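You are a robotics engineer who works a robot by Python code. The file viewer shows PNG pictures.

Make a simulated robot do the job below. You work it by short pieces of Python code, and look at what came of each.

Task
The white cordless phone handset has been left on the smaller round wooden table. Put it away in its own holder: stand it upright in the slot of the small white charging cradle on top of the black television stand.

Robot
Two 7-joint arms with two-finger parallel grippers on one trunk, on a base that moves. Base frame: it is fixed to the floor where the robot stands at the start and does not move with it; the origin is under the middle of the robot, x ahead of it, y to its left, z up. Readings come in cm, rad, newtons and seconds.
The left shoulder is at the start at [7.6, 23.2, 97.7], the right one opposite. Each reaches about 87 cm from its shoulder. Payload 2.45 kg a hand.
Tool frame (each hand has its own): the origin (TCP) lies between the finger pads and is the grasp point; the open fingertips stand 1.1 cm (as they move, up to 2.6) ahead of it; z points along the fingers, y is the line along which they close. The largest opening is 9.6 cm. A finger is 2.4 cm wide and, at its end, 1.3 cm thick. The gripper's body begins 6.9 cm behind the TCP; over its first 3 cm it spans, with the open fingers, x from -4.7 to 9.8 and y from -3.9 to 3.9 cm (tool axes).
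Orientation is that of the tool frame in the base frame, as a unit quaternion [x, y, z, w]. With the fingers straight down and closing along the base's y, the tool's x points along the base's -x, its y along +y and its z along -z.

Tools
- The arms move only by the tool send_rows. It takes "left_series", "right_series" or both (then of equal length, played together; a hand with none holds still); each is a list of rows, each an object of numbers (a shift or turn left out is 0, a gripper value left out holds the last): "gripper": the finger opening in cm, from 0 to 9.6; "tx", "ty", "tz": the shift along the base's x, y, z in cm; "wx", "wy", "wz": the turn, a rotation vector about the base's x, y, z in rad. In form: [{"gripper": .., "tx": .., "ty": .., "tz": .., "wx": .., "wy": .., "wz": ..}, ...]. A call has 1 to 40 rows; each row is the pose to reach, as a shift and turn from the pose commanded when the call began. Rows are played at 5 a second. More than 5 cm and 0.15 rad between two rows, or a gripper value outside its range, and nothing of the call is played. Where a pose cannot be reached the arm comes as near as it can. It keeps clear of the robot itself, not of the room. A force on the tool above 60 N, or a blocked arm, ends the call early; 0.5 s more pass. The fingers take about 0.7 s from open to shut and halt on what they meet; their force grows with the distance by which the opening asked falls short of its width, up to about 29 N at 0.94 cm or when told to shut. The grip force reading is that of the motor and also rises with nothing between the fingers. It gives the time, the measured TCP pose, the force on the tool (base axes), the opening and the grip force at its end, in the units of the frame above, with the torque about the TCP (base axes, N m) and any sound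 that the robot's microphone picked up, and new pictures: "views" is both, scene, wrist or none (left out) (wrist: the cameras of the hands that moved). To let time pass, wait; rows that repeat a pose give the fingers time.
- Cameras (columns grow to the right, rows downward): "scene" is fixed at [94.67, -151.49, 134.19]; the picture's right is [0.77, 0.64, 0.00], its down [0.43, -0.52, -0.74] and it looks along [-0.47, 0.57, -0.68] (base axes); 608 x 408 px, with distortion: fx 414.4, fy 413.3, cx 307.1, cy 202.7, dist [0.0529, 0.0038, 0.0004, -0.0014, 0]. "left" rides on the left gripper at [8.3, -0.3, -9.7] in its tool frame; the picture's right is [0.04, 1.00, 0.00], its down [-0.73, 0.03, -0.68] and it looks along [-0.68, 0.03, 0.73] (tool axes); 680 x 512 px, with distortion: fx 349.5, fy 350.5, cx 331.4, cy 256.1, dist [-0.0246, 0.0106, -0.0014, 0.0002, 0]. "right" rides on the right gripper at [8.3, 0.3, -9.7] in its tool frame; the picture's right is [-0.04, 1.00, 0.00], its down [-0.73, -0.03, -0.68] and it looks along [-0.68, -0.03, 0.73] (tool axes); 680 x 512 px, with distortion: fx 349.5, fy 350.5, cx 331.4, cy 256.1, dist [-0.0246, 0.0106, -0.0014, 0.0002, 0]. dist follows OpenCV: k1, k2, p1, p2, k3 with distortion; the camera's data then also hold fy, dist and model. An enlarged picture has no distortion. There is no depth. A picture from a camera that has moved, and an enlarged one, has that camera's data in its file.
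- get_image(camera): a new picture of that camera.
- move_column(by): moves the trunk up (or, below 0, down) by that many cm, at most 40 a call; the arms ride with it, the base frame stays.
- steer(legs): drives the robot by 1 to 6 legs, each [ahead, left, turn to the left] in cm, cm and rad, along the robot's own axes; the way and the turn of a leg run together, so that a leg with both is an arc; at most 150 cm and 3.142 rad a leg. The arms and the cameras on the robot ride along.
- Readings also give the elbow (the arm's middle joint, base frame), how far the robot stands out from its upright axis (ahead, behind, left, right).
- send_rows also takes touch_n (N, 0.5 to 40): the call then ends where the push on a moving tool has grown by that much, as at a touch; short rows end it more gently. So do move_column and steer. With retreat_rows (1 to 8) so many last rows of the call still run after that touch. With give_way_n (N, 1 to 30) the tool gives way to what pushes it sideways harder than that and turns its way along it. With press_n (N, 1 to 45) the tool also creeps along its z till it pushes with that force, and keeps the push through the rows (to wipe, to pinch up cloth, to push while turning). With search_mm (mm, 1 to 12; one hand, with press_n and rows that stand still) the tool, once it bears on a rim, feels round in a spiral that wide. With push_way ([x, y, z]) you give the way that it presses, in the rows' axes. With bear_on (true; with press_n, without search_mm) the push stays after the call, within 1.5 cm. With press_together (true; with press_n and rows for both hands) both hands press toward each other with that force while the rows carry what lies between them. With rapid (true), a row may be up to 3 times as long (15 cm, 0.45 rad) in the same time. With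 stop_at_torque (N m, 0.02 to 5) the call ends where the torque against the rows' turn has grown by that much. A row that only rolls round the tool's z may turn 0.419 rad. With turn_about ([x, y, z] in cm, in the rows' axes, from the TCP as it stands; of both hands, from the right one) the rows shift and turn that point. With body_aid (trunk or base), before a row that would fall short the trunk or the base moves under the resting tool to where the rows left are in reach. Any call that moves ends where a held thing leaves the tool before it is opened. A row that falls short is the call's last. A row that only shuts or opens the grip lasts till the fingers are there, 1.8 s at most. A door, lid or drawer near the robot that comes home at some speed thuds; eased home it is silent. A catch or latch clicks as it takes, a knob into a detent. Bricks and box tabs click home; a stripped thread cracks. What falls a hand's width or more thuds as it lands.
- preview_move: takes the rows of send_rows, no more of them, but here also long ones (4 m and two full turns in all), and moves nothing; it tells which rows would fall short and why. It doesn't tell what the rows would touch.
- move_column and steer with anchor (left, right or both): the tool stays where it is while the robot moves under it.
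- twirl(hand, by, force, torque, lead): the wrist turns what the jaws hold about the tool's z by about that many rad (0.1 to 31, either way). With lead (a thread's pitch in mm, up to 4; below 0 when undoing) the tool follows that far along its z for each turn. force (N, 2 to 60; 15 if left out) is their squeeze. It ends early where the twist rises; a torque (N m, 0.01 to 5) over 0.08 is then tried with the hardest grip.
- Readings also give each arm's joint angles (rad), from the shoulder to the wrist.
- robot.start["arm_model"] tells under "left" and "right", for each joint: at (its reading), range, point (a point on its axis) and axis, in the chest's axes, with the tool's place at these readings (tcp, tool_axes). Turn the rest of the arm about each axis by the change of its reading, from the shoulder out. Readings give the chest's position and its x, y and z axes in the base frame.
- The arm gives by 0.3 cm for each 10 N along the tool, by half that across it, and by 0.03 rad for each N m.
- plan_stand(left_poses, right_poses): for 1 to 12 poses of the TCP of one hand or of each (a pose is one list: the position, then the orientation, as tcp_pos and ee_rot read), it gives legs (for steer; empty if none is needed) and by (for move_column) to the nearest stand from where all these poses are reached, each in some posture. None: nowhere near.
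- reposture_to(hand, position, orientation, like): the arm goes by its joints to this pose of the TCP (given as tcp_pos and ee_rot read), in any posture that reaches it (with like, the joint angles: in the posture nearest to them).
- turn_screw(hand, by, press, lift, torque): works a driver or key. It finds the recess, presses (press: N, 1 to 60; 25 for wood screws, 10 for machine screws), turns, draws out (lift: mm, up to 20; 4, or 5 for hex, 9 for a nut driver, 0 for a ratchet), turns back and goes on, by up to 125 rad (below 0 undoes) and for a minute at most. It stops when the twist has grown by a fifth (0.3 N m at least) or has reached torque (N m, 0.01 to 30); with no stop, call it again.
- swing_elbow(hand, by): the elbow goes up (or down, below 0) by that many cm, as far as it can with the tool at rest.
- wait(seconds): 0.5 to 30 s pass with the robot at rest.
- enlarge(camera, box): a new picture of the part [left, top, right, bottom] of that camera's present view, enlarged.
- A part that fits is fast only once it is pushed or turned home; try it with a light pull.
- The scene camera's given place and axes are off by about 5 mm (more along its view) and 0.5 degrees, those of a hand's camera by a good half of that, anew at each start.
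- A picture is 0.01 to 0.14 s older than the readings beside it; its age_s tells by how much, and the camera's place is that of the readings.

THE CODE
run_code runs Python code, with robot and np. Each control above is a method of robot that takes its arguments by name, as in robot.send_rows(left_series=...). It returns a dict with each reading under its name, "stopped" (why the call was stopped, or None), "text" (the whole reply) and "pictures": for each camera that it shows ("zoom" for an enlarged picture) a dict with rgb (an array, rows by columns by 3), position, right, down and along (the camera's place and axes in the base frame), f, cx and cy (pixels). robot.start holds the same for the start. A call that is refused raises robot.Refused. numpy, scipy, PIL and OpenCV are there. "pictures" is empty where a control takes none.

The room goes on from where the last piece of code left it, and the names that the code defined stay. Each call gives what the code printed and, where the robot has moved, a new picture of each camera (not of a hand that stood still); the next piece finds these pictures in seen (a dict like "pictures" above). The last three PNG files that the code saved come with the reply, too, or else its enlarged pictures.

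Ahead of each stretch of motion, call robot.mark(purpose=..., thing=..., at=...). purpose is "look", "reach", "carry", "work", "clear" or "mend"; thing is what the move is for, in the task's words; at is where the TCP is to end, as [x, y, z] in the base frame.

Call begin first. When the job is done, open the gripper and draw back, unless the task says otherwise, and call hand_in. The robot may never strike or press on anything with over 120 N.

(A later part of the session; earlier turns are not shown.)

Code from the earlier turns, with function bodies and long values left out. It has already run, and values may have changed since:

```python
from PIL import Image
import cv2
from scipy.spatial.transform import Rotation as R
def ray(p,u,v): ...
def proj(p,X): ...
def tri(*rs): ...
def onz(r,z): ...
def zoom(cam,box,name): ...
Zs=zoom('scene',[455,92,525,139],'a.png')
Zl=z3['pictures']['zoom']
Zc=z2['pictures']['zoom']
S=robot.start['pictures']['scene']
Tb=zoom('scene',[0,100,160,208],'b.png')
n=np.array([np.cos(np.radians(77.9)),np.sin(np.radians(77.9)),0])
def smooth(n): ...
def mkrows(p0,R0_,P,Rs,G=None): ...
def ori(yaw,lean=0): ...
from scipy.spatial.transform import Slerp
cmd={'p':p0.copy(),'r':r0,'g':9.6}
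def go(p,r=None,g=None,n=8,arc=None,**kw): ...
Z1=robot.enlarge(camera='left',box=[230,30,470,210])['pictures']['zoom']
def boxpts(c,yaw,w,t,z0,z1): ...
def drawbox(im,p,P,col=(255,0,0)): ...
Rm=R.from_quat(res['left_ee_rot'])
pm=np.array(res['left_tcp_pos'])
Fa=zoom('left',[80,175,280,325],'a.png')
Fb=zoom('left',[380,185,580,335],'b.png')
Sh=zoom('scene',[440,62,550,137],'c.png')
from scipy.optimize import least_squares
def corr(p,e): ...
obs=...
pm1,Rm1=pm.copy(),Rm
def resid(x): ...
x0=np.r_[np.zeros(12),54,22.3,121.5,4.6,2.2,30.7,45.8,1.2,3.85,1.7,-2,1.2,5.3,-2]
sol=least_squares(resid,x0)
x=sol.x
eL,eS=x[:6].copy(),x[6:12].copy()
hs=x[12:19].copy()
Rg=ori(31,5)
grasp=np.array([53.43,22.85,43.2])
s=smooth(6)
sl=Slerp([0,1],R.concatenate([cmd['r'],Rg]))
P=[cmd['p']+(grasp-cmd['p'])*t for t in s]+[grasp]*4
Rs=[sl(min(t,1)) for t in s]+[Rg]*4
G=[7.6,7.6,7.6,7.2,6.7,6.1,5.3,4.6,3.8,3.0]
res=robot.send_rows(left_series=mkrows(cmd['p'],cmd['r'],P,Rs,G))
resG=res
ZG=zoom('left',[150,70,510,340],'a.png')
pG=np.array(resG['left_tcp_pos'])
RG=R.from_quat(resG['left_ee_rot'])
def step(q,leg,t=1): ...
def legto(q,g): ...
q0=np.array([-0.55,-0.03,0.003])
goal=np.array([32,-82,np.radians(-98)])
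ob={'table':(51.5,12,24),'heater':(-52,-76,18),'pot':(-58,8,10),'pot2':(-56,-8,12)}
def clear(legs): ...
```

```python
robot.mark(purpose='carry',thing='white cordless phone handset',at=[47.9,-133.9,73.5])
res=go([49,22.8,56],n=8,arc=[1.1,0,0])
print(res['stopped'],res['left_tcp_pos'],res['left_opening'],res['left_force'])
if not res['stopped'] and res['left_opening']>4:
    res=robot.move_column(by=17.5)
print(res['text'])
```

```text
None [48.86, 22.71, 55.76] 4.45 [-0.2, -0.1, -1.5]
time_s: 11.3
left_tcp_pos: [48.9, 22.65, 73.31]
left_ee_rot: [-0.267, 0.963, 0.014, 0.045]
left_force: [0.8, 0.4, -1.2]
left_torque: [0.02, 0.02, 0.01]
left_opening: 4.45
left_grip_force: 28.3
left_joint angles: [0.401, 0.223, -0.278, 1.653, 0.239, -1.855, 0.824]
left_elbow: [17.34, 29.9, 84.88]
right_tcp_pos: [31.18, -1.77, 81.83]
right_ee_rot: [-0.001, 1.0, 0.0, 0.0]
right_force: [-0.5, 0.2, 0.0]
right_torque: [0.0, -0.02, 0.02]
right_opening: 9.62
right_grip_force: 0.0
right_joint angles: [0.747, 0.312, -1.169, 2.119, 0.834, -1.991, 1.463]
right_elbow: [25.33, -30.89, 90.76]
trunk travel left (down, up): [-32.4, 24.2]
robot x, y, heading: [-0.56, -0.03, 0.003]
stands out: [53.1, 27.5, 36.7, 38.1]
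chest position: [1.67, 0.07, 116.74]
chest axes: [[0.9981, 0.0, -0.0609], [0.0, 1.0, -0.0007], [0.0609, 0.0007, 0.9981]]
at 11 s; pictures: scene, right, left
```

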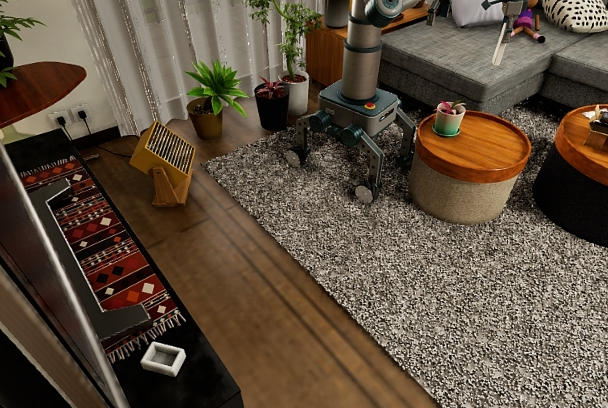

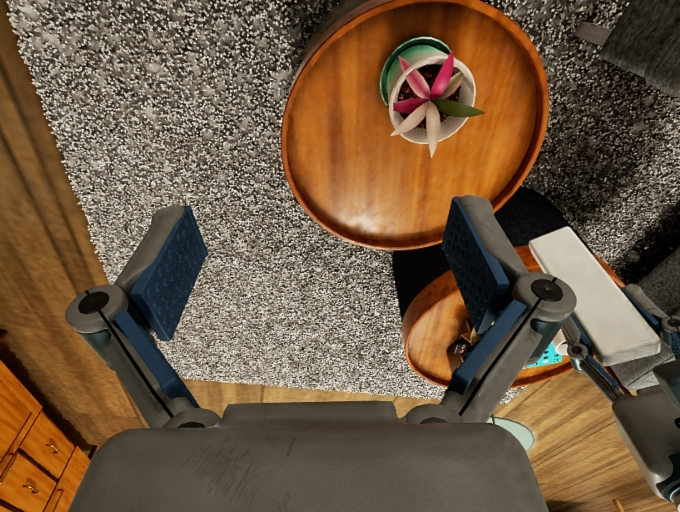

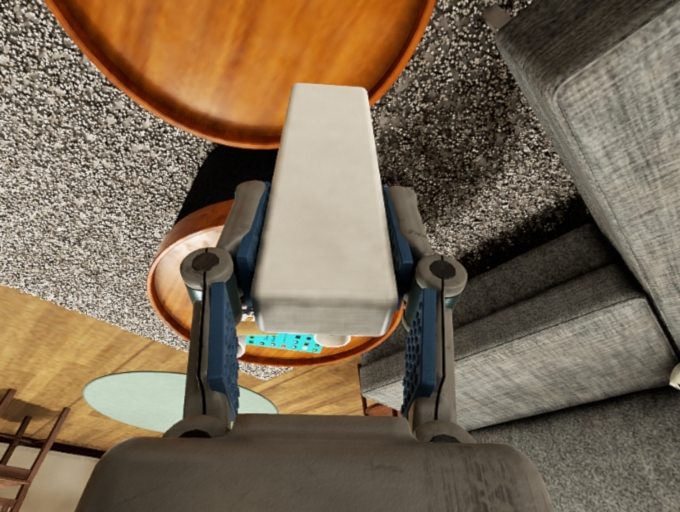

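```python
L2=seen['left'];R2=seen['right']
goal=np.array([33.5,-81.5,np.radians(-98)])
l1=[-3.5,-38,0]; l2=[float(v) for v in legto(step(q0,l1),goal)]
print(l2,clear([l1,l2]))
robot.mark(purpose='carry',thing='white cordless phone handset',at=[49.2,-133.4,73.3])
res=robot.steer(legs=[l1,l2]); print(res['text'])
```

```text
[65.02677990968199, -0.39095138126265094, -1.7134226669544428] ({'table': np.float64(0.6), 'heater': np.float64(5.8), 'pot': np.float64(18.2), 'pot2': np.float64(12.8), 'stand': np.float64(13.0)}, array([ 1.,  1.,  1.,  2.,  2.,  3.,  4.,  6.,  8., 10., 13., 13., 10.,
       14., 16., 15., 12., 11., 16., 24., 35., 44.]))
time_s: 18.1
left_tcp_pos: [52.67, -134.96, 73.46]
left_ee_rot: [0.542, 0.839, -0.025, 0.039]
left_force: [0.6, -0.3, -0.7]
left_torque: [-0.05, 0.01, -0.01]
left_opening: 4.45
left_grip_force: 28.1
left_joint angles: [0.358, 0.239, -0.265, 1.777, 0.244, -1.908, 0.841]
left_elbow: [63.89, -102.99, 84.44]
right_tcp_pos: [30.49, -114.43, 81.91]
right_ee_rot: [0.747, 0.665, 0.001, 0.0]
right_force: [-0.8, 0.2, 0.6]
right_torque: [0.02, 0.0, 0.0]
right_opening: 9.62
right_grip_force: 0.0
right_joint angles: [0.738, 0.305, -1.18, 2.203, 0.824, -2.042, 1.529]
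right_elbow: [2.37, -105.5, 90.25]
trunk travel left (down, up): [-32.4, 24.2]
robot x, y, heading: [36.13, -83.41, -1.689]
stands out: [53.2, 30.5, 37.2, 38.1]
chest position: [35.35, -88.1, 116.15]
chest axes: [[-0.1157, -0.9896, -0.0861], [0.9932, -0.116, -0.0007], [-0.0093, -0.0856, 0.9963]]
cut short: leg 2
at 18 s; pictures: scene, right, left
```

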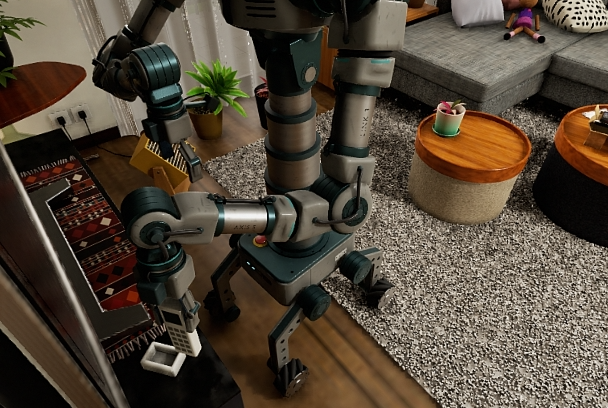

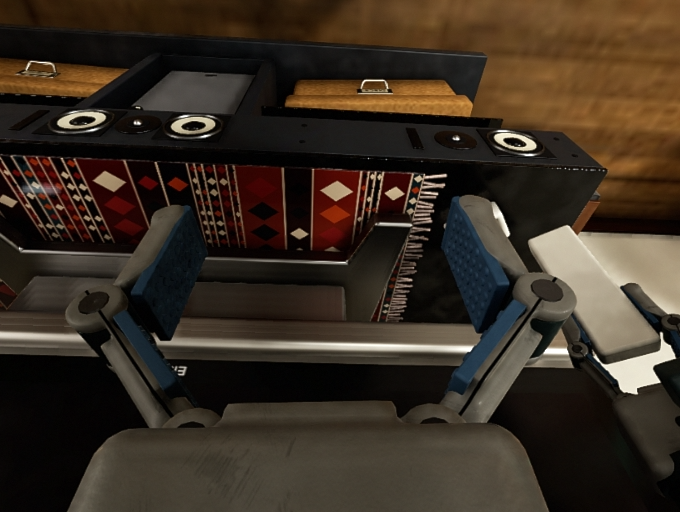

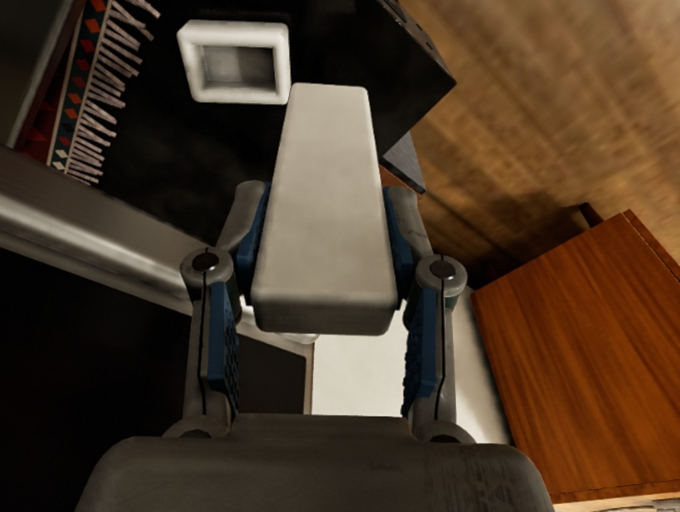

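```python
print({k:v for k,v in res.items() if k not in('pictures','text')})
res3=res;L3=seen['left'];R3=seen['right'];S3=seen['scene']
Z3=zoom('left',[160,0,400,180],'a.png')
S3z=zoom('scene',[110,295,230,385],'b.png')
S3w=zoom('scene',[150,220,430,408],'c.png')
```

```text
{'stopped': None, 'time_s': 18.1, 'left_tcp_pos': [52.67, -134.96, 73.46], 'left_ee_rot': [0.542, 0.839, -0.025, 0.039], 'left_force': [0.6, -0.3, -0.7], 'left_torque': [-0.05, 0.01, -0.01], 'left_opening': 4.45, 'left_grip_force': 28.1, 'left_joint angles': [0.358, 0.239, -0.265, 1.777, 0.244, -1.908, 0.841], 'left_elbow': [63.89, -102.99, 84.44], 'right_tcp_pos': [30.49, -114.43, 81.91], 'right_ee_rot': [0.747, 0.665, 0.001, 0.0], 'right_force': [-0.8, 0.2, 0.6], 'right_torque': [0.02, 0.0, 0.0], 'right_opening': 9.62, 'right_grip_force': 0.0, 'right_joint angles': [0.738, 0.305, -1.18, 2.203, 0.824, -2.042, 1.529], 'right_elbow': [2.37, -105.5, 90.25], 'trunk travel left (down, up)': [-32.4, 24.2], 'robot x, y, heading': [36.13, -83.41, -1.689], 'stands out': [53.2, 30.5, 37.2, 38.1], 'chest position': [35.35, -88.1, 116.15], 'chest axes': [[-0.1157, -0.9896, -0.0861], [0.9932, -0.116, -0.0007], [-0.0093, -0.0856, 0.9963]], 'cut short': 'leg 2'}
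at 18 s; pictures: a.png, b.png, c.png
```

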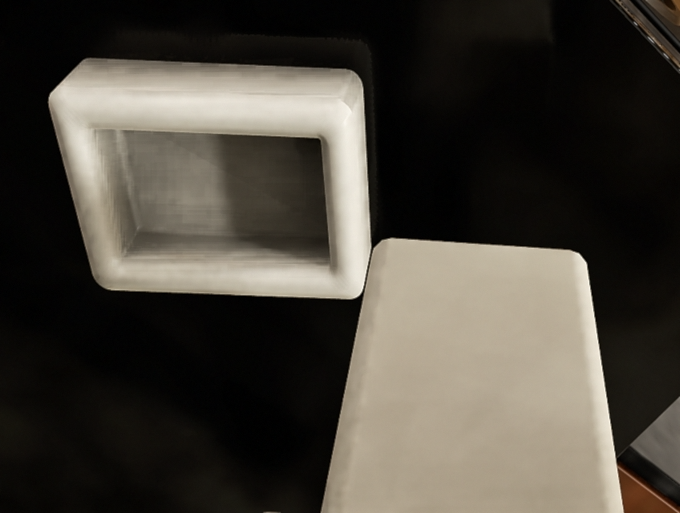

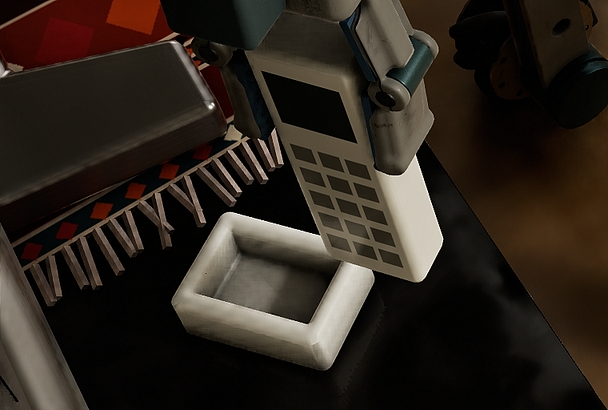

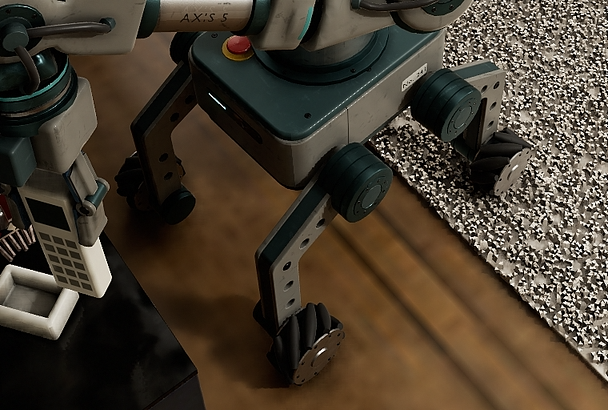

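```python
def contour(p,seed,thr,keep=lambda u,v:True,stepn=12):
    g=cv2.GaussianBlur(p['rgb'].min(2),(3,3),0); m=(g>thr).astype(np.uint8)
    m=cv2.morphologyEx(m,cv2.MORPH_OPEN,np.ones((5,5),np.uint8))
    _,lab=cv2.connectedComponents(m); m=(lab==lab[seed[1],seed[0]]).astype(np.uint8)
    c=max(cv2.findContours(m,cv2.RETR_EXTERNAL,cv2.CHAIN_APPROX_NONE)[0],key=len)[::stepn,0]
    return np.array([q for q in c if keep(*q)],float)
cS=contour(Zc,(260,275),28); cL=contour(Z3,(200,110),45,lambda u,v:u<374 and v<303 and not(u>360 and v>235))
hL=contour(Z3,(480,380),60,lambda u,v:v<508 and ((u>376) or v>310) and u<612)
def rays(p,uv):
    uv=np.array(uv,float)
    d=np.outer((uv[:,0]-p['cx'])/p['f'],p['right'])+np.outer((uv[:,1]-p['cy'])/p['f'],p['down'])+p['along']
    return np.array(p['position']),d/np.linalg.norm(d,axis=1)[:,None]
from scipy.spatial import ConvexHull
def sil(p,uv,B,r):
    # signed distance (cm) of rays from the silhouette of box B inflated by r
    o,d=rays(p,uv); idx=ConvexHull(proj(p,B)).vertices; V=B[idx]-o; c=B.mean(0)-o
    best=np.full(len(d),1e9); ins=np.ones(len(d),bool)
    for a,b in zip(V,np.roll(V,-1,0)):
        nn=np.cross(a,b); nn*=np.sign(nn@c); ins&=(d@nn>0)
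        ap=a-np.outer(d@a,[1,1,1])*d; e=(b-a)-np.outer(d@(b-a),[1,1,1])*d
        t=np.clip(-(ap*e).sum(1)/(e*e).sum(1),0,1); best=np.minimum(best,np.linalg.norm(ap+t[:,None]*e,axis=1))
    return np.where(ins,-best,best)-r
p3=np.array(res3['left_tcp_pos']);Rr3=R.from_quat(res3['left_ee_rot'])
h1=contour(Z1,(330,250),95,stepn=25)
hS3=[(283,151),(300,190),(318,230),(345,260),(380,271),(410,281),(428,269),(438,252),(440,230),(428,191),(420,166)]
hZl=[(300,145),(275,285),(250,410),(340,94),(375,80),(418,135),(405,270),(390,400),(350,458),(300,472),(256,464)]
hZs=[(295,105),(270,185),(240,282),(335,64),(359,88),(352,145),(325,225),(292,325),(258,362),(231,342)]
def resid2(x):
    eL,eS=x[:6],x[6:12]; hx,hy,hyaw,w,t,z0,z1_,hr=x[12:20]; cx,cy,cyaw,A,Bw,c0,c1,cr=x[20:28]
    H=boxpts([hx,hy],hyaw,w-2*hr,t-2*hr,z0+hr,z1_-hr)
    Ht=RG.inv().apply(H-pG); Ht=R.from_rotvec(x[31:34]).apply(Ht)+x[28:31]; H3=p3+Rr3.apply(Ht)
    C=boxpts([cx,cy],cyaw,A-2*cr,Bw-2*cr,c0+cr,c1-cr)
    r=[sil(corr(Zc,eS),cS,C,cr)/.06,sil(corr(Z3,eL),cL,C,cr)/.06,sil(corr(Z3,eL),hL,H3,hr)/.06,sil(corr(S3z,eS),hS3,H3,hr)/.05,
       sil(corr(Z1,eL),h1,H,hr)/.06,sil(corr(Zl,eL),hZl,H,hr)/.12,sil(corr(Zs,eS),hZs,H,hr)/.12,
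       sil(corr(ZG,eL),[(250,130),(215,320),(200,400),(240,497),(320,499),(410,503),(425,130),(455,340),(463,400),(300,29),(380,35)],pG+RG.apply(Ht),hr)/.04]
    r+=[(eL[:3]-[.25,0,0])/[.08,.25,.25],eL[3:]/.005,eS[:3]/[.4,.4,.8],eS[3:]/.008,x[28:31]/.15,x[31:34]/.015,[Ht[4:].mean(0)[1]/.05]]
    return np.concatenate(r)
x0=np.r_[eL,eS,hs[:3],4.5,2.2,31.2,46.2,.3,42,-137,24.7,8,5.5,44,47,.4,np.zeros(6)]
sol2=least_squares(resid2,x0,loss='soft_l1');y=sol2.x;sd=np.sqrt(np.diag(np.linalg.inv(sol2.jac.T@sol2.jac)))
print(y[:6],y[6:12]);print('handset',y[12:20],sd[12:20]);print('cradle',y[20:28],sd[20:28]);print(y[28:],np.sqrt((sol2.fun**2).mean()))
Ht=R.from_rotvec(y[31:34]).apply(RG.inv().apply(boxpts(y[12:14],*y[14:19])-pG))+y[28:31]
print('bottom in tool',Ht[:4].mean(0),'top',Ht[4:].mean(0))
for p,e,c,nm in [(Zc,y[6:12],cS,'a.png'),(Z3,y[:6],np.vstack([cL,hL]),'b.png'),(S3z,y[6:12],hS3,'c.png')]:
    im=drawbox(p['rgb'].copy(),corr(p,e),boxpts(y[20:22],*y[22:27]))
    if p is not Zc: drawbox(im,corr(p,e),p3+Rr3.apply(Ht),(0,128,255))
    for q in c: cv2.circle(im,(int(q[0]),int(q[1])),2,(0,255,0),-1)
    Image.fromarray(im).save(nm)
```

```text
[-0.062 -0.002  1.508  0.136 -0.024  0.009] [ 0.662 -0.747 -0.321 -0.011 -0.007 -0.021]
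handset [ 52.036  21.045 120.492   3.656   3.233  29.209  45.168  -0.339] [0.516 0.769 1.163 0.332 0.516 1.207 0.885 0.564]
cradle [  43.994 -137.762   24.609    9.161    6.203   46.339   48.214    0.937] [0.908 0.568 0.57  0.599 0.438 1.317 1.786 0.138]
[-1.039  0.238  0.95  -0.    -0.009  0.008] 4.843211742052791
bottom in tool [ 2.008 -0.638 14.699] top [ 0.725 -0.621 -1.208]
at 18 s; pictures: a.png, b.png, c.png
```

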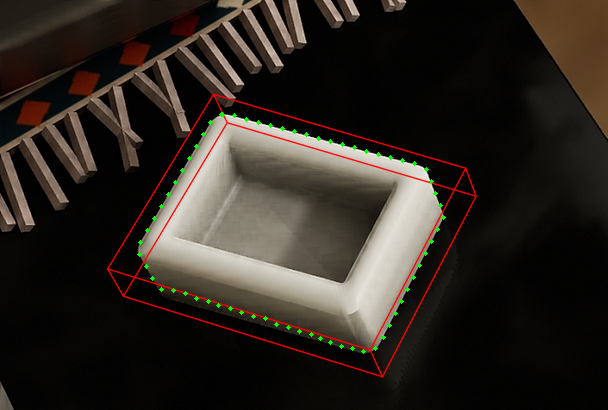

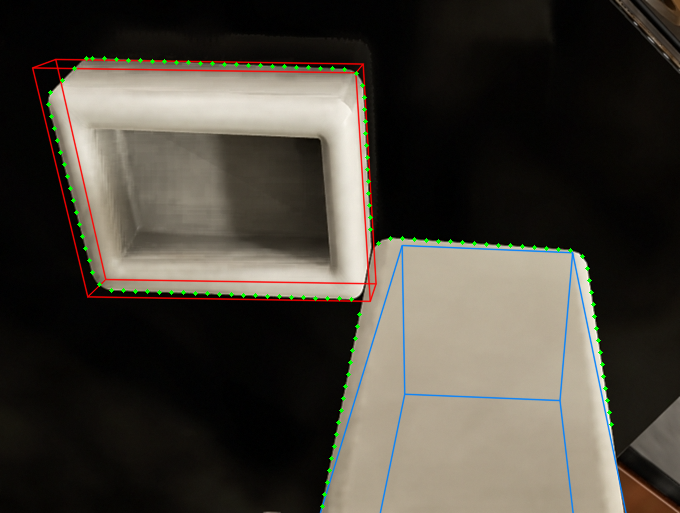

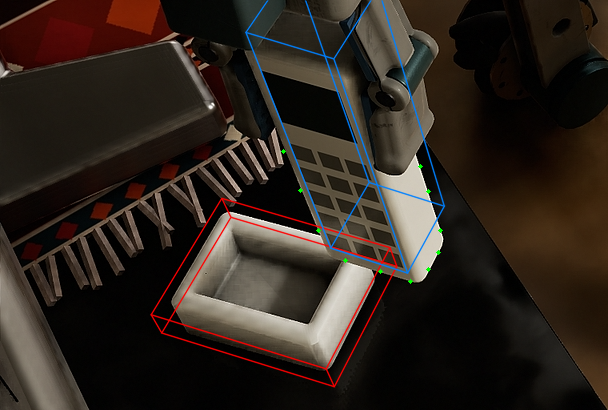

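```python
print(len(h1),h1.min(0),h1.max(0))
h1=[(290,47),(360,53),(418,115),(445,245),(467,350),(472,390),(462,440),(400,473),(320,469),(250,464),(203,420),(204,370),(215,275),(230,140),(238,70)]
cS=contour(Zc,(260,275),12,lambda u,v:v>112 and 135<u<446 and v<356)
sol2=least_squares(resid2,x0,loss='soft_l1');y=sol2.x;sd=np.sqrt(np.diag(np.linalg.inv(sol2.jac.T@sol2.jac)))
print(y[:6],y[6:12]);print('handset',y[12:20],sd[12:20]);print('cradle',y[20:28],sd[20:28]);print(y[28:],np.sqrt((sol2.fun**2).mean()))
Ht=R.from_rotvec(y[31:34]).apply(RG.inv().apply(boxpts(y[12:14],*y[14:19])-pG))+y[28:31]
print('bottom in tool',Ht[:4].mean(0),'top',Ht[4:].mean(0))
for p,e,c,nm in [(Zc,y[6:12],cS,'a.png'),(Z3,y[:6],np.vstack([cL,hL]),'b.png'),(S3z,y[6:12],hS3,'c.png')]:
    im=drawbox(p['rgb'].copy(),corr(p,e),boxpts(y[20:22],*y[22:27]))
    if p is not Zc: drawbox(im,corr(p,e),p3+Rr3.apply(Ht),(0,128,255))
    for q in c: cv2.circle(im,(int(q[0]),int(q[1])),2,(0,255,0),-1)
    Image.fromarray(im).save(nm)
# TV lower bar front edge
for z in [50,53,56,59]:
    print(z,[(onz(ray(corr(S,y[6:12]),*q),z)@n).round(1) for q in [(6,150),(131,406)]],[(onz(ray(R3,*q),z)@n).round(1) for q in [(20,312),(400,323),(20,354),(400,364)]],[(onz(ray(corr(L3,y[:6]),*q),z)@n).round(1) for q in [(2,146),(2,246),(160,306)]])
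```

```text
49 [202.  46.] [472. 474.]
[ 0.144 -0.354  1.122  0.132 -0.025 -0.002] [ 0.388 -0.551 -0.51  -0.01  -0.003 -0.017]
handset [ 52.487  21.417 120.536   3.711   3.706  29.66   45.495  -0.485] [0.495 0.526 1.32  0.671 1.045 1.697 1.233 1.247]
cradle [  43.711 -137.618   24.623    9.192    6.312   45.977   47.846    0.934] [0.741 0.629 0.533 0.712 0.53  2.279 1.449 0.175]
[-0.208  0.315  1.624  0.013 -0.014  0.008] 5.911620766211135
bottom in tool [ 2.16 -0.65 14.97] top [ 0.964 -0.431 -0.818]
50 [np.float64(-136.1), np.float64(-134.2)] [np.float64(-153.5), np.float64(-153.0), np.float64(-168.9), np.float64(-168.3)] [np.float64(-144.6), np.float64(-159.2), np.float64(-157.5)]
53 [np.float64(-135.8), np.float64(-133.9)] [np.float64(-149.5), np.float64(-149.0), np.float64(-163.8), np.float64(-163.2)] [np.float64(-141.6), np.float64(-154.9), np.float64(-153.3)]
56 [np.float64(-135.5), np.float64(-133.7)] [np.float64(-145.5), np.float64(-145.0), np.float64(-158.6), np.float64(-158.1)] [np.float64(-138.7), np.float64(-150.5), np.float64(-149.2)]
59 [np.float64(-135.2), np.float64(-133.5)] [np.float64(-141.4), np.float64(-141.0), np.float64(-153.5), np.float64(-153.0)] [np.float64(-135.8), np.float64(-146.2), np.float64(-145.0)]
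at 18 s; pictures: a.png, b.png, c.png
```

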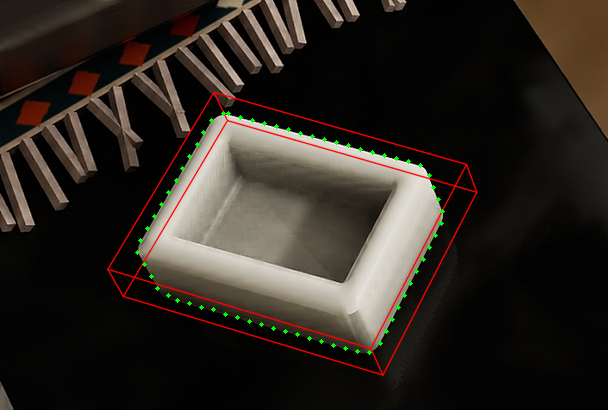

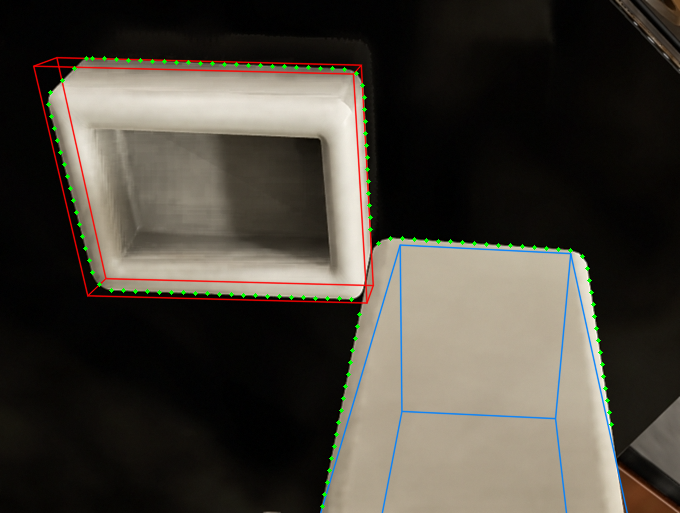

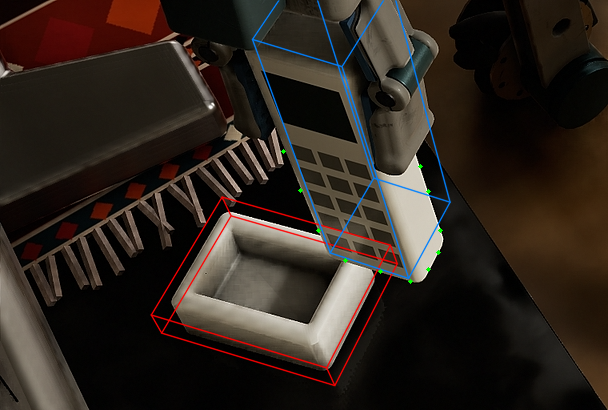

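```python
H0=boxpts(hs[:2],hs[2],4.5,2.2,31.2,46.2);Ht0=RG.inv().apply(H0-pG);H30=p3+Rr3.apply(Ht0)
for nm,p,e,c,B in [('Z3',Z3,eL,hL[::4],H30),('S3',S3z,eS,hS3,H30),('Z1',Z1,eL,h1,H0),('Zl',Zl,eL,hZl,H0),('Zs',Zs,eS,hZs,H0),('ZG',ZG,eL,[(250,130),(215,320),(200,400),(240,497),(320,499),(410,503),(425,130),(455,340),(463,400),(300,29),(380,35)],H0)]:
    print(nm,sil(corr(p,e),c,B,0).round(2))
for nm,p,pp,rr in [('Z3',Z3,p3,Rr3),('L3',L3,p3,Rr3),('ZG',ZG,pG,RG),('Z1',Z1,pm1,Rm1)]:
    print(nm,rr.inv().apply(p['position']-pp),rr.inv().apply(p['along']),p['f'],p['cx'],p['cy'])
for p,e,B,nm in [(ZG,eL,H0,'a.png'),(Z3,eL,H30,'b.png'),(S3z,eS,H30,'c.png')]:
    Image.fromarray(drawbox(p['rgb'].copy(),corr(p,e),B)).save(nm)
for a,b in [((232,137),(94,129)),((398,181),(321,139)),((345,284),(331,272)),((172,237),(118,265))]:
    print(tri(ray(corr(Zc,eS),*a),ray(corr(Z3,eL),*b)))
```

```text
Z3 [-0.19 -0.2  -0.2  -0.19 -0.2  -0.03 -0.02 -0.02 -0.11 -0.08 -0.08 -0.08
 -0.18]
S3 [-0.02 -0.05 -0.11  0.02  0.05  0.1  -0.11 -0.07 -0.28 -0.26 -0.25]
Z1 [-0.12 -0.15 -0.13 -0.15 -0.17 -0.1  -0.08 -0.09 -0.09 -0.12 -0.05 -0.08
 -0.11 -0.12 -0.13]
Zl [-0.14 -0.28 -0.3  -0.17 -0.17 -0.3  -0.2  -0.2  -0.   -0.01 -0.05]
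Zs [-0.11 -0.17 -0.25  0.05 -0.03 -0.19 -0.17 -0.11 -0.41 -0.17]
ZG [-0.24 -0.25 -0.25  0.15  0.15  0.17 -0.03 -0.09 -0.11 -0.23 -0.28]
Z3 [ 8.325 -0.378 -9.602] [-0.678  0.027  0.735] 980.2 486.1 724.6
L3 [ 8.325 -0.378 -9.602] [-0.678  0.027  0.735] 349.5 331.4 256.1
ZG [ 8.197 -0.385 -9.776] [-0.677  0.025  0.735] 654.3 342.7 352.5
Z1 [ 8.362 -0.409 -9.481] [-0.679  0.028  0.734] 981.6 287.2 640.0
(array([  43.959, -137.875,   56.475]), [0.03, 0.03])
(array([  48.826, -135.627,   56.474]), [0.0, 0.0])
(array([  50.126, -138.524,   56.34 ]), [0.0, 0.0])
(array([  45.13 , -140.851,   56.358]), [0.03, 0.03])
at 18 s; pictures: a.png, b.png, c.png
```

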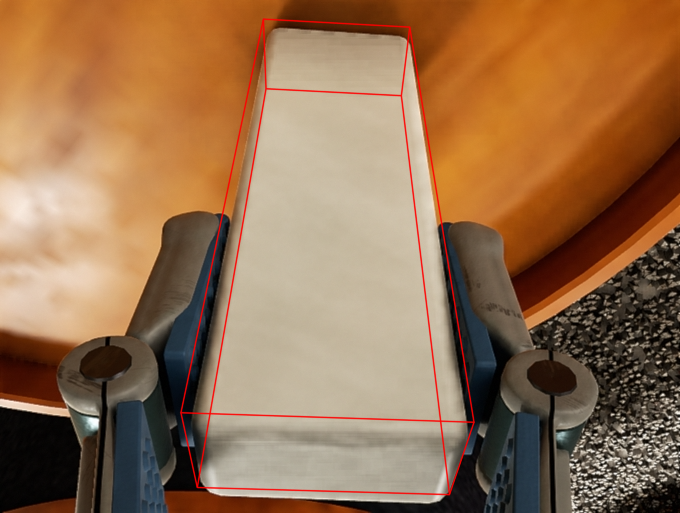

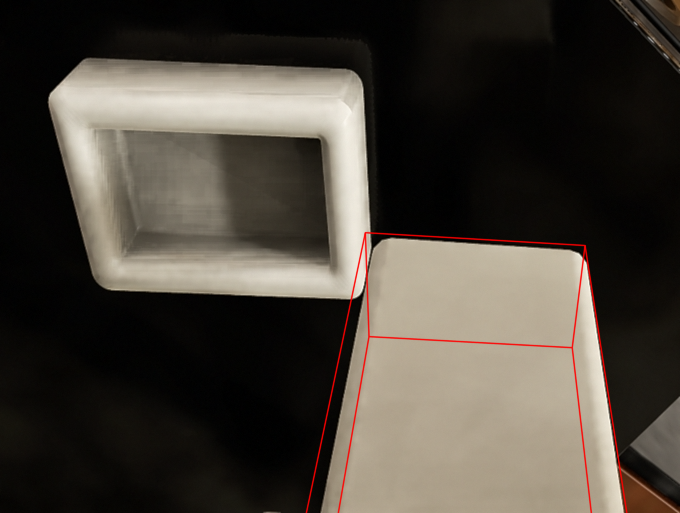

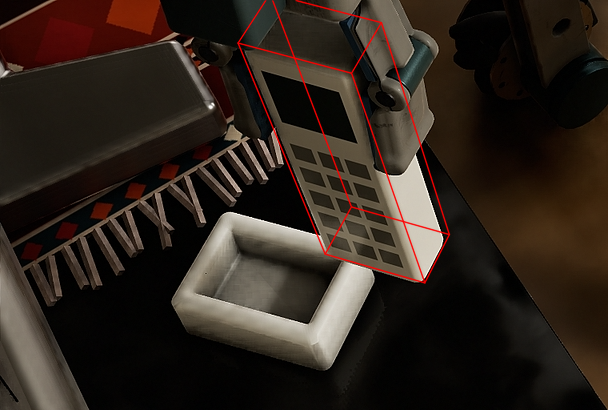

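```python
x0[20:28]=[47,-138.2,24.7,7.2,5,54,56.7,.4]
sol2=least_squares(resid2,x0,loss='soft_l1');y=sol2.x;sd=np.sqrt(np.diag(np.linalg.inv(sol2.jac.T@sol2.jac)))
print(y[:6],y[6:12]);print('handset',y[12:20],sd[12:20]);print('cradle',y[20:28],sd[20:28]);print(y[28:],np.sqrt((sol2.fun**2).mean()))
Ht=R.from_rotvec(y[31:34]).apply(RG.inv().apply(boxpts(y[12:14],*y[14:19])-pG))+y[28:31]
H3=p3+Rr3.apply(Ht)
print('bottom in tool',Ht[:4].mean(0),'top',Ht[4:].mean(0));print('world bottom',H3[:4].mean(0),'top',H3[4:].mean(0),'yaw',np.degrees(np.arctan2(*(H3[0]-H3[1])[1::-1])))
for p,e,c,nm in [(Zc,y[6:12],cS,'a.png'),(Z3,y[:6],np.vstack([cL,hL]),'b.png'),(S3z,y[6:12],hS3,'c.png')]:
    im=drawbox(p['rgb'].copy(),corr(p,e),boxpts(y[20:22],*y[22:27]))
    if p is not Zc: drawbox(im,corr(p,e),H3,(0,128,255))
    Image.fromarray(im).save(nm)
print(np.mean([tri(ray(corr(Zc,y[6:12]),*a),ray(corr(Z3,y[:6]),*b))[0] for a,b in [((232,137),(94,129)),((398,181),(321,139)),((345,284),(331,272)),((172,237),(118,265))]],0))
for z in [58,60,62,64,66,68,70]:
    print(z,np.round([(onz(ray(corr(S,y[6:12]),*q),z)@n) for q in [(6,150),(131,406)]],1),np.round([(onz(ray(R3,*q),z)@n) for q in [(20,312),(400,323),(20,354),(400,364)]],1),np.round([(onz(ray(corr(L3,y[:6]),*q),z)@n) for q in [(2,146),(2,246),(160,306)]],1))
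print('cradle n',np.r_[y[20:22],0]@n)
```

```text
[ 0.262 -0.063 -0.114 -0.001  0.001 -0.002] [-0.188 -0.116  0.801  0.005  0.001 -0.001]
handset [ 53.285  22.749 119.506   4.398   2.19   31.264  46.343   0.398] [0.148 0.118 0.861 0.058 0.096 0.344 0.295 0.131]
cradle [  46.902 -137.84    24.518    7.006    4.598   54.067   57.065    0.408] [0.123 0.184 0.232 0.074 0.067 0.376 0.361 0.084]
[-0.062  0.071 -0.156 -0.002  0.014 -0.002] 0.45228956764749983
bottom in tool [ 1.147  0.002 11.679] top [-0.418  0.009 -3.319]
world bottom [  52.65  -134.902   61.725] top [  52.722 -135.056   76.804] yaw 22.787922523363036
[  46.982 -137.811   56.909]
58 [-133.4 -132.9] [-142.8 -142.3 -155.2 -154.7] [-140.9 -154.8 -155.4]
60 [-133.2 -132.7] [-140.1 -139.6 -151.7 -151.3] [-138.7 -151.4 -152. ]
62 [-133.1 -132.6] [-137.4 -137.  -148.3 -147.9] [-136.4 -148.  -148.5]
64 [-132.9 -132.5] [-134.7 -134.3 -144.9 -144.5] [-134.1 -144.6 -145.1]
66 [-132.8 -132.3] [-132.  -131.6 -141.4 -141.1] [-131.9 -141.2 -141.6]
68 [-132.7 -132.2] [-129.3 -129.  -138.  -137.7] [-129.6 -137.8 -138.2]
70 [-132.5 -132.1] [-126.6 -126.3 -134.6 -134.3] [-127.4 -134.4 -134.7]
cradle n -124.94623703748377
at 18 s; pictures: a.png, b.png, c.png
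```

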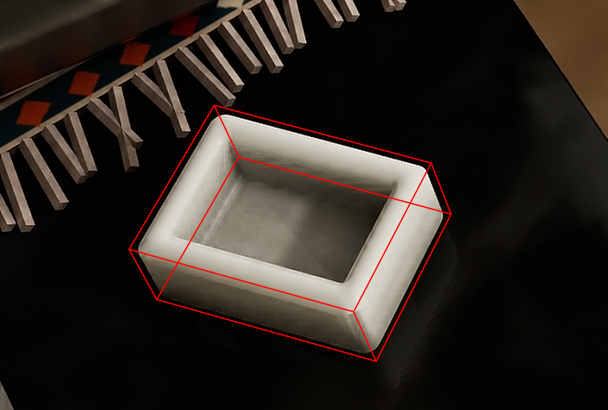

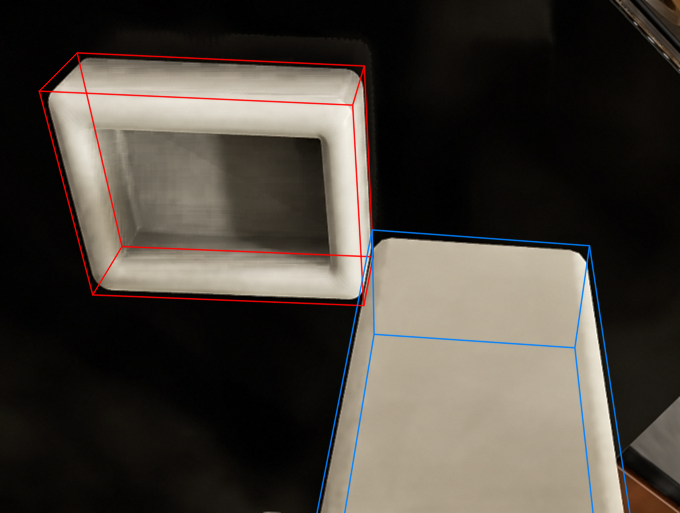

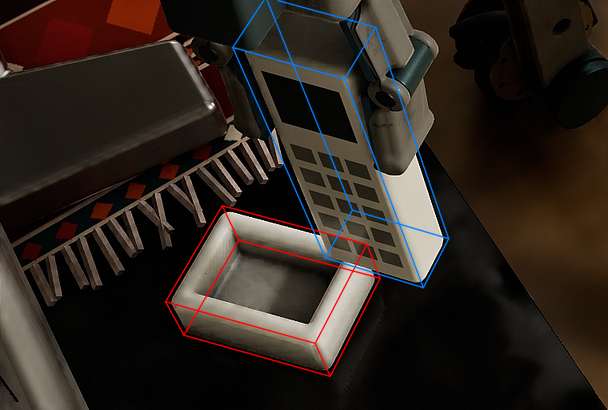

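```python
eL,eS=y[:6].copy(),y[6:12].copy(); cr=y[20:28].copy(); bt=Ht[:4].mean(0)
Rp=ori(-64.8,5.6)
tgt=np.array([46.93,-137.84,58.2])-Rp.apply(bt); print(tgt,(Rp*Rr3.inv()).as_rotvec())
cmd.update(p=p3.copy(),r=Rr3)
pv=robot.preview_move(left_series=mkrows(p3,Rr3,[tgt,tgt-[0,0,4.5]],[Rp]*2))['text'];print(pv)
if 'every row' in pv:
    robot.mark(purpose='carry',thing='white cordless phone handset',at=(tgt-[0,0,3.6]).round(1).tolist())
    res=go(tgt,Rp,n=7,arc=[0,0,0.7]); print(res['text'])
    res4=res;p4=np.array(res['left_tcp_pos']);Rr4=R.from_quat(res['left_ee_rot'])
    Z4=zoom('left',[230,20,430,170],'a.png');S4z=zoom('scene',[110,310,215,381],'b.png')
    im=drawbox(S4z['rgb'].copy(),corr(S4z,eS),p4+Rr4.apply(Ht),(0,128,255))
    im2=drawbox(Z4['rgb'].copy(),corr(Z4,eL),boxpts(cr[:2],*cr[2:7]))
    Image.fromarray(np.hstack([im,im2[:im.shape[0]]])).save('c.png')
```

```text
[  46.929 -137.842   69.935] [-0.005 -0.002  0.016]
every row is in reach
time_s: 20.7
left_tcp_pos: [47.08, -137.6, 69.97]
left_ee_rot: [0.535, 0.844, -0.025, 0.041]
left_force: [-0.4, 0.2, -0.9]
left_torque: [-0.01, 0.05, -0.01]
left_opening: 4.45
left_grip_force: 27.8
left_joint angles: [0.442, 0.127, -0.346, 1.555, 0.164, -1.787, 0.892]
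left_elbow: [60.0, -104.89, 84.89]
right_tcp_pos: [30.28, -114.39, 82.13]
right_ee_rot: [0.747, 0.664, 0.002, 0.001]
right_force: [-0.1, -0.8, 0.2]
right_torque: [0.01, 0.01, 0.01]
right_opening: 9.62
right_grip_force: 0.0
right_joint angles: [0.738, 0.309, -1.175, 2.206, 0.829, -2.042, 1.527]
right_elbow: [2.19, -104.91, 90.24]
left joints allow a turn about the tool's z of: [4.538, -2.269]
trunk travel left (down, up): [-32.4, 24.2]
robot x, y, heading: [36.12, -83.41, -1.689]
stands out: [56.6, 30.5, 33.1, 38.3]
chest position: [35.3, -88.07, 116.15]
chest axes: [[-0.1155, -0.9896, -0.0859], [0.9933, -0.1159, -0.0004], [-0.0096, -0.0854, 0.9963]]
at 21 s; pictures: scene, left, a.png, b.png, c.png
```

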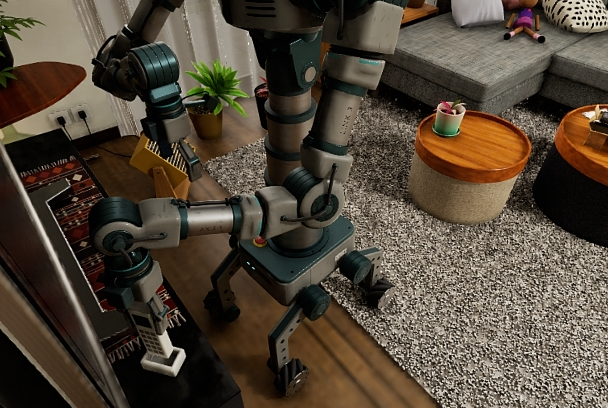

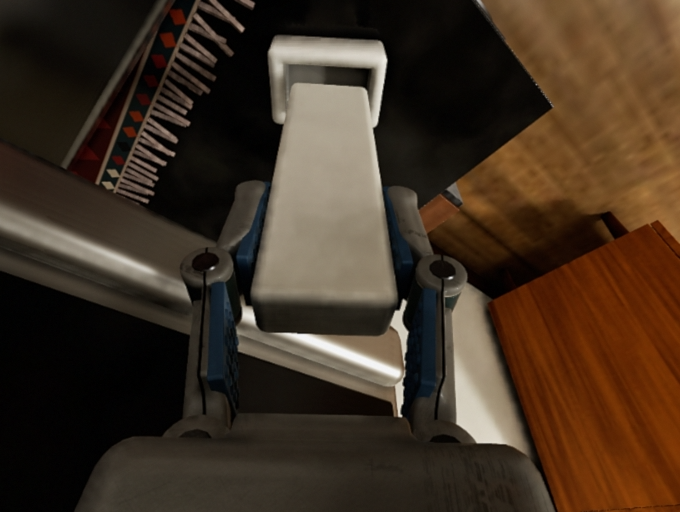

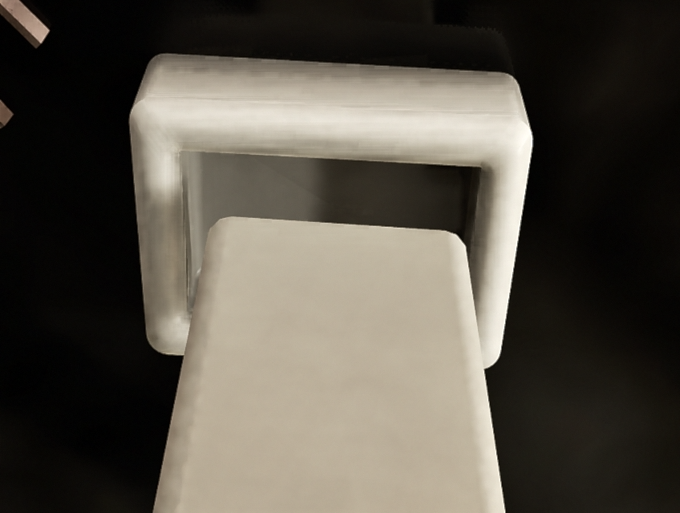

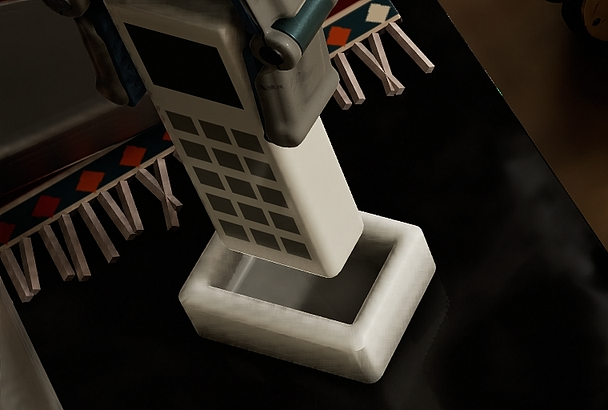

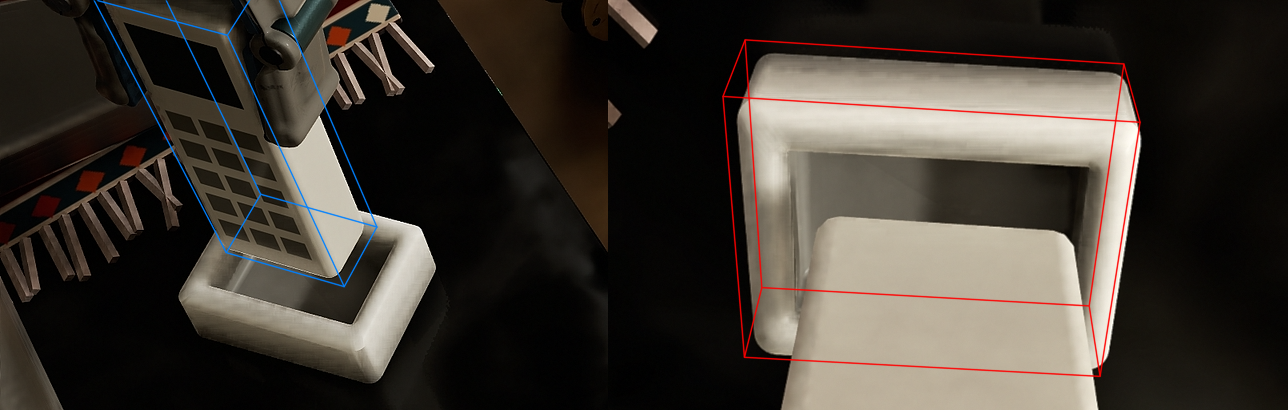

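```python
hr=y[19]
Hti=R.from_rotvec(y[31:34]).apply(RG.inv().apply(boxpts(y[12:14],y[14],y[15]-2*hr,y[16]-2*hr,y[17]+hr,y[18]-hr)-pG))+y[28:31]
Ci=boxpts(cr[:2],cr[2],cr[3]-2*cr[7],cr[4]-2*cr[7],cr[5]+cr[7],cr[6]-cr[7])
c4=[(200,55),(330,63),(480,71),(522,98),(531,150),(518,245),(505,330),(131,130),(138,230),(144,315),(140,82),(170,355)]
h4=[(260,218),(340,224),(420,229),(472,280),(492,420),(503,500),(200,275),(178,390),(158,495)]
hS4=[(173,143),(192,185),(212,225),(245,254),(280,265),(315,275),(347,259),(357,241),(358,212),(342,173),(327,136)]
def r4(d):
    q=corr(Z4,eL);q['position']=q['position']+d[:3]+d[3:6];H=p4+Rr4.apply(Hti)+d[:3]
    return np.r_[sil(q,c4,Ci,cr[7])/.05,sil(q,h4,H,hr)/.05,sil(corr(S4z,eS),hS4,H,hr)/.05,d/.3]
s4=least_squares(r4,np.zeros(6));print(s4.x,np.sqrt((s4.fun**2).mean()))
H4=p4+Rr4.apply(Ht)+s4.x[:3];off=H4[:4].mean(0)-[cr[0],cr[1],cr[6]];print('foot minus slot',off,'top-bottom',H4[4:].mean(0)-H4[:4].mean(0))
```

```text
[-0.087 -0.115  0.143 -0.094  0.124 -0.119] 0.4284425400287093
foot minus slot [0.101 0.154 1.312] top-bottom [ 0.034 -0.115 15.079]
at 21 s; pictures: none, as the robot has not moved
```

```python
robot.mark(purpose='carry',thing='white cordless phone handset',at=[46.98,-137.75,66.1])
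dz=[.4,.9,1.4,1.9,2.4,2.8,3.1,3.3,3.45,3.6,3.75,3.9,4.05,4.2,4.35,4.5,4.65]
rows=[dict(tx=-0.1*min(1,d/.9),ty=-0.16*min(1,d/.9),tz=-d) for d in dz]
res=robot.send_rows(left_series=rows,touch_n=2.5);print(res['text'])
res5=res;p5=np.array(res['left_tcp_pos']);Rr5=R.from_quat(res['left_ee_rot'])
print('foot',(p5+Rr5.apply(Ht))[:4].mean(0))
Z5=zoom('left',[230,20,430,170],'a.png');S5z=zoom('scene',[110,310,215,381],'b.png')
```

```text
time_s: 23.4
left_tcp_pos: [46.92, -137.68, 66.66]
left_ee_rot: [0.534, 0.844, -0.025, 0.04]
left_force: [-1.2, -0.2, -1.8]
left_torque: [0.0, 0.01, 0.0]
left_opening: 4.45
left_grip_force: 27.9
left_joint angles: [0.429, 0.117, -0.353, 1.463, 0.15, -1.688, 0.888]
left_elbow: [59.49, -104.6, 84.73]
right_tcp_pos: [30.25, -114.57, 82.15]
right_ee_rot: [0.747, 0.665, 0.004, 0.003]
right_force: [0.4, -1.3, -0.1]
right_torque: [0.01, 0.01, -0.02]
right_opening: 9.62
right_grip_force: 0.2
right_joint angles: [0.74, 0.312, -1.168, 2.211, 0.834, -2.044, 1.527]
right_elbow: [1.96, -104.92, 90.09]
left joints allow a turn about the tool's z of: [4.538, -2.269]
trunk travel left (down, up): [-32.4, 24.2]
robot x, y, heading: [36.12, -83.4, -1.689]
stands out: [56.7, 30.5, 32.8, 38.4]
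chest position: [35.25, -87.97, 116.01]
chest axes: [[-0.1155, -0.9896, -0.0859], [0.9933, -0.1159, -0.0003], [-0.0097, -0.0854, 0.9963]]
stopped in row 11 (left hand): the force on the tool changed by as much as was asked; the commanded pose now lies on the row's line, as far along as the tool got
foot [  46.91  -137.64    54.925]
at 23 s; pictures: scene, left, a.png, b.png
```

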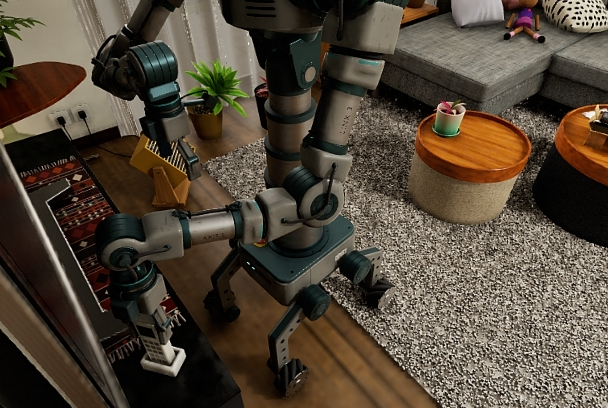

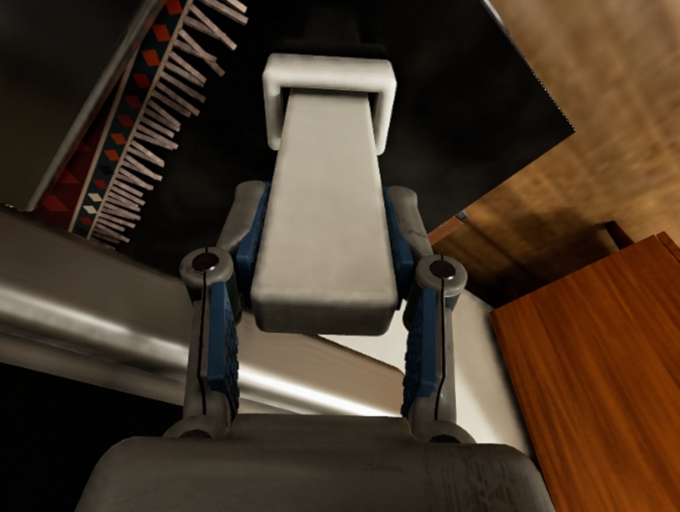

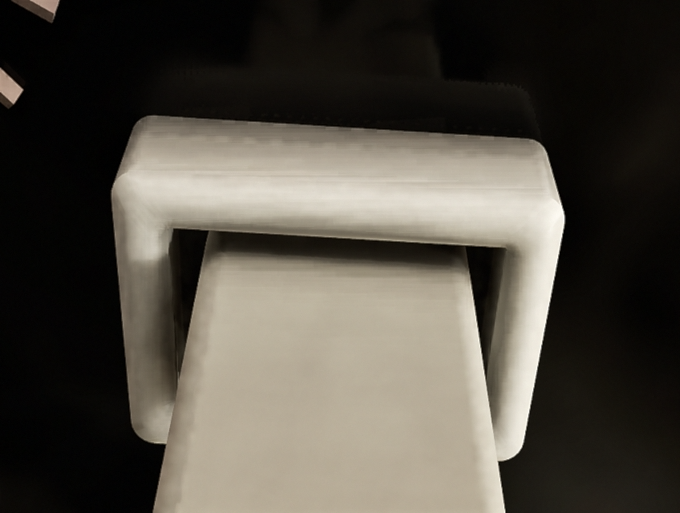

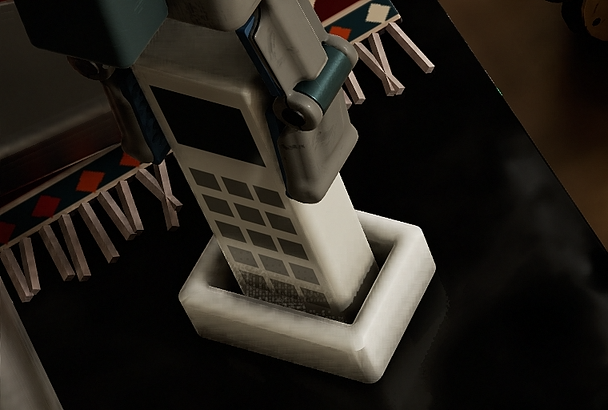

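```python
I=boxpts(cr[:2],cr[2],5.2,2.85,0,0)[:4]
for p,e,uv in [(Zc,eS,(243,178)),(Z3,eL,(139,232))]:
    o,d=ray(corr(p,e),*uv)
    out=[]
    for c in I:
        X,err=tri((o,d),(c,np.array([0,0,1.])));out.append((err[0],X.round(2)))
    print(min(out,key=lambda a:a[0]+abs(a[1][2]-55)*.1))
r=robot.wait(seconds=0.5);print(r['text'])
```

```text
(0.02, array([  43.94, -137.64,   54.83]))
(0.02, array([  45.15, -140.22,   55.17]))
time_s: 23.9
left_tcp_pos: [46.91, -137.69, 66.68]
left_ee_rot: [0.534, 0.844, -0.026, 0.041]
left_force: [0.8, -0.5, -1.2]
left_mean force: [-0.32, 0.24, -1.22]
left_torque: [0.01, 0.0, -0.02]
left_opening: 4.45
left_grip_force: 27.8
left_joint angles: [0.429, 0.117, -0.353, 1.463, 0.15, -1.688, 0.888]
left_elbow: [59.58, -104.84, 84.8]
right_tcp_pos: [30.28, -114.55, 82.13]
right_ee_rot: [0.747, 0.665, 0.003, 0.002]
right_force: [1.3, -0.2, 0.6]
right_mean force: [-0.07, 0.16, -0.21]
right_torque: [0.0, 0.0, 0.0]
right_opening: 9.62
right_grip_force: 0.1
right_joint angles: [0.74, 0.311, -1.169, 2.211, 0.834, -2.044, 1.527]
right_elbow: [1.96, -104.92, 90.09]
trunk travel left (down, up): [-32.4, 24.2]
robot x, y, heading: [36.12, -83.4, -1.689]
stands out: [56.7, 30.5, 32.8, 38.4]
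chest position: [35.26, -87.98, 116.01]
chest axes: [[-0.1155, -0.9896, -0.0859], [0.9933, -0.1159, -0.0003], [-0.0096, -0.0854, 0.9963]]
at 24 s; pictures: scene
```

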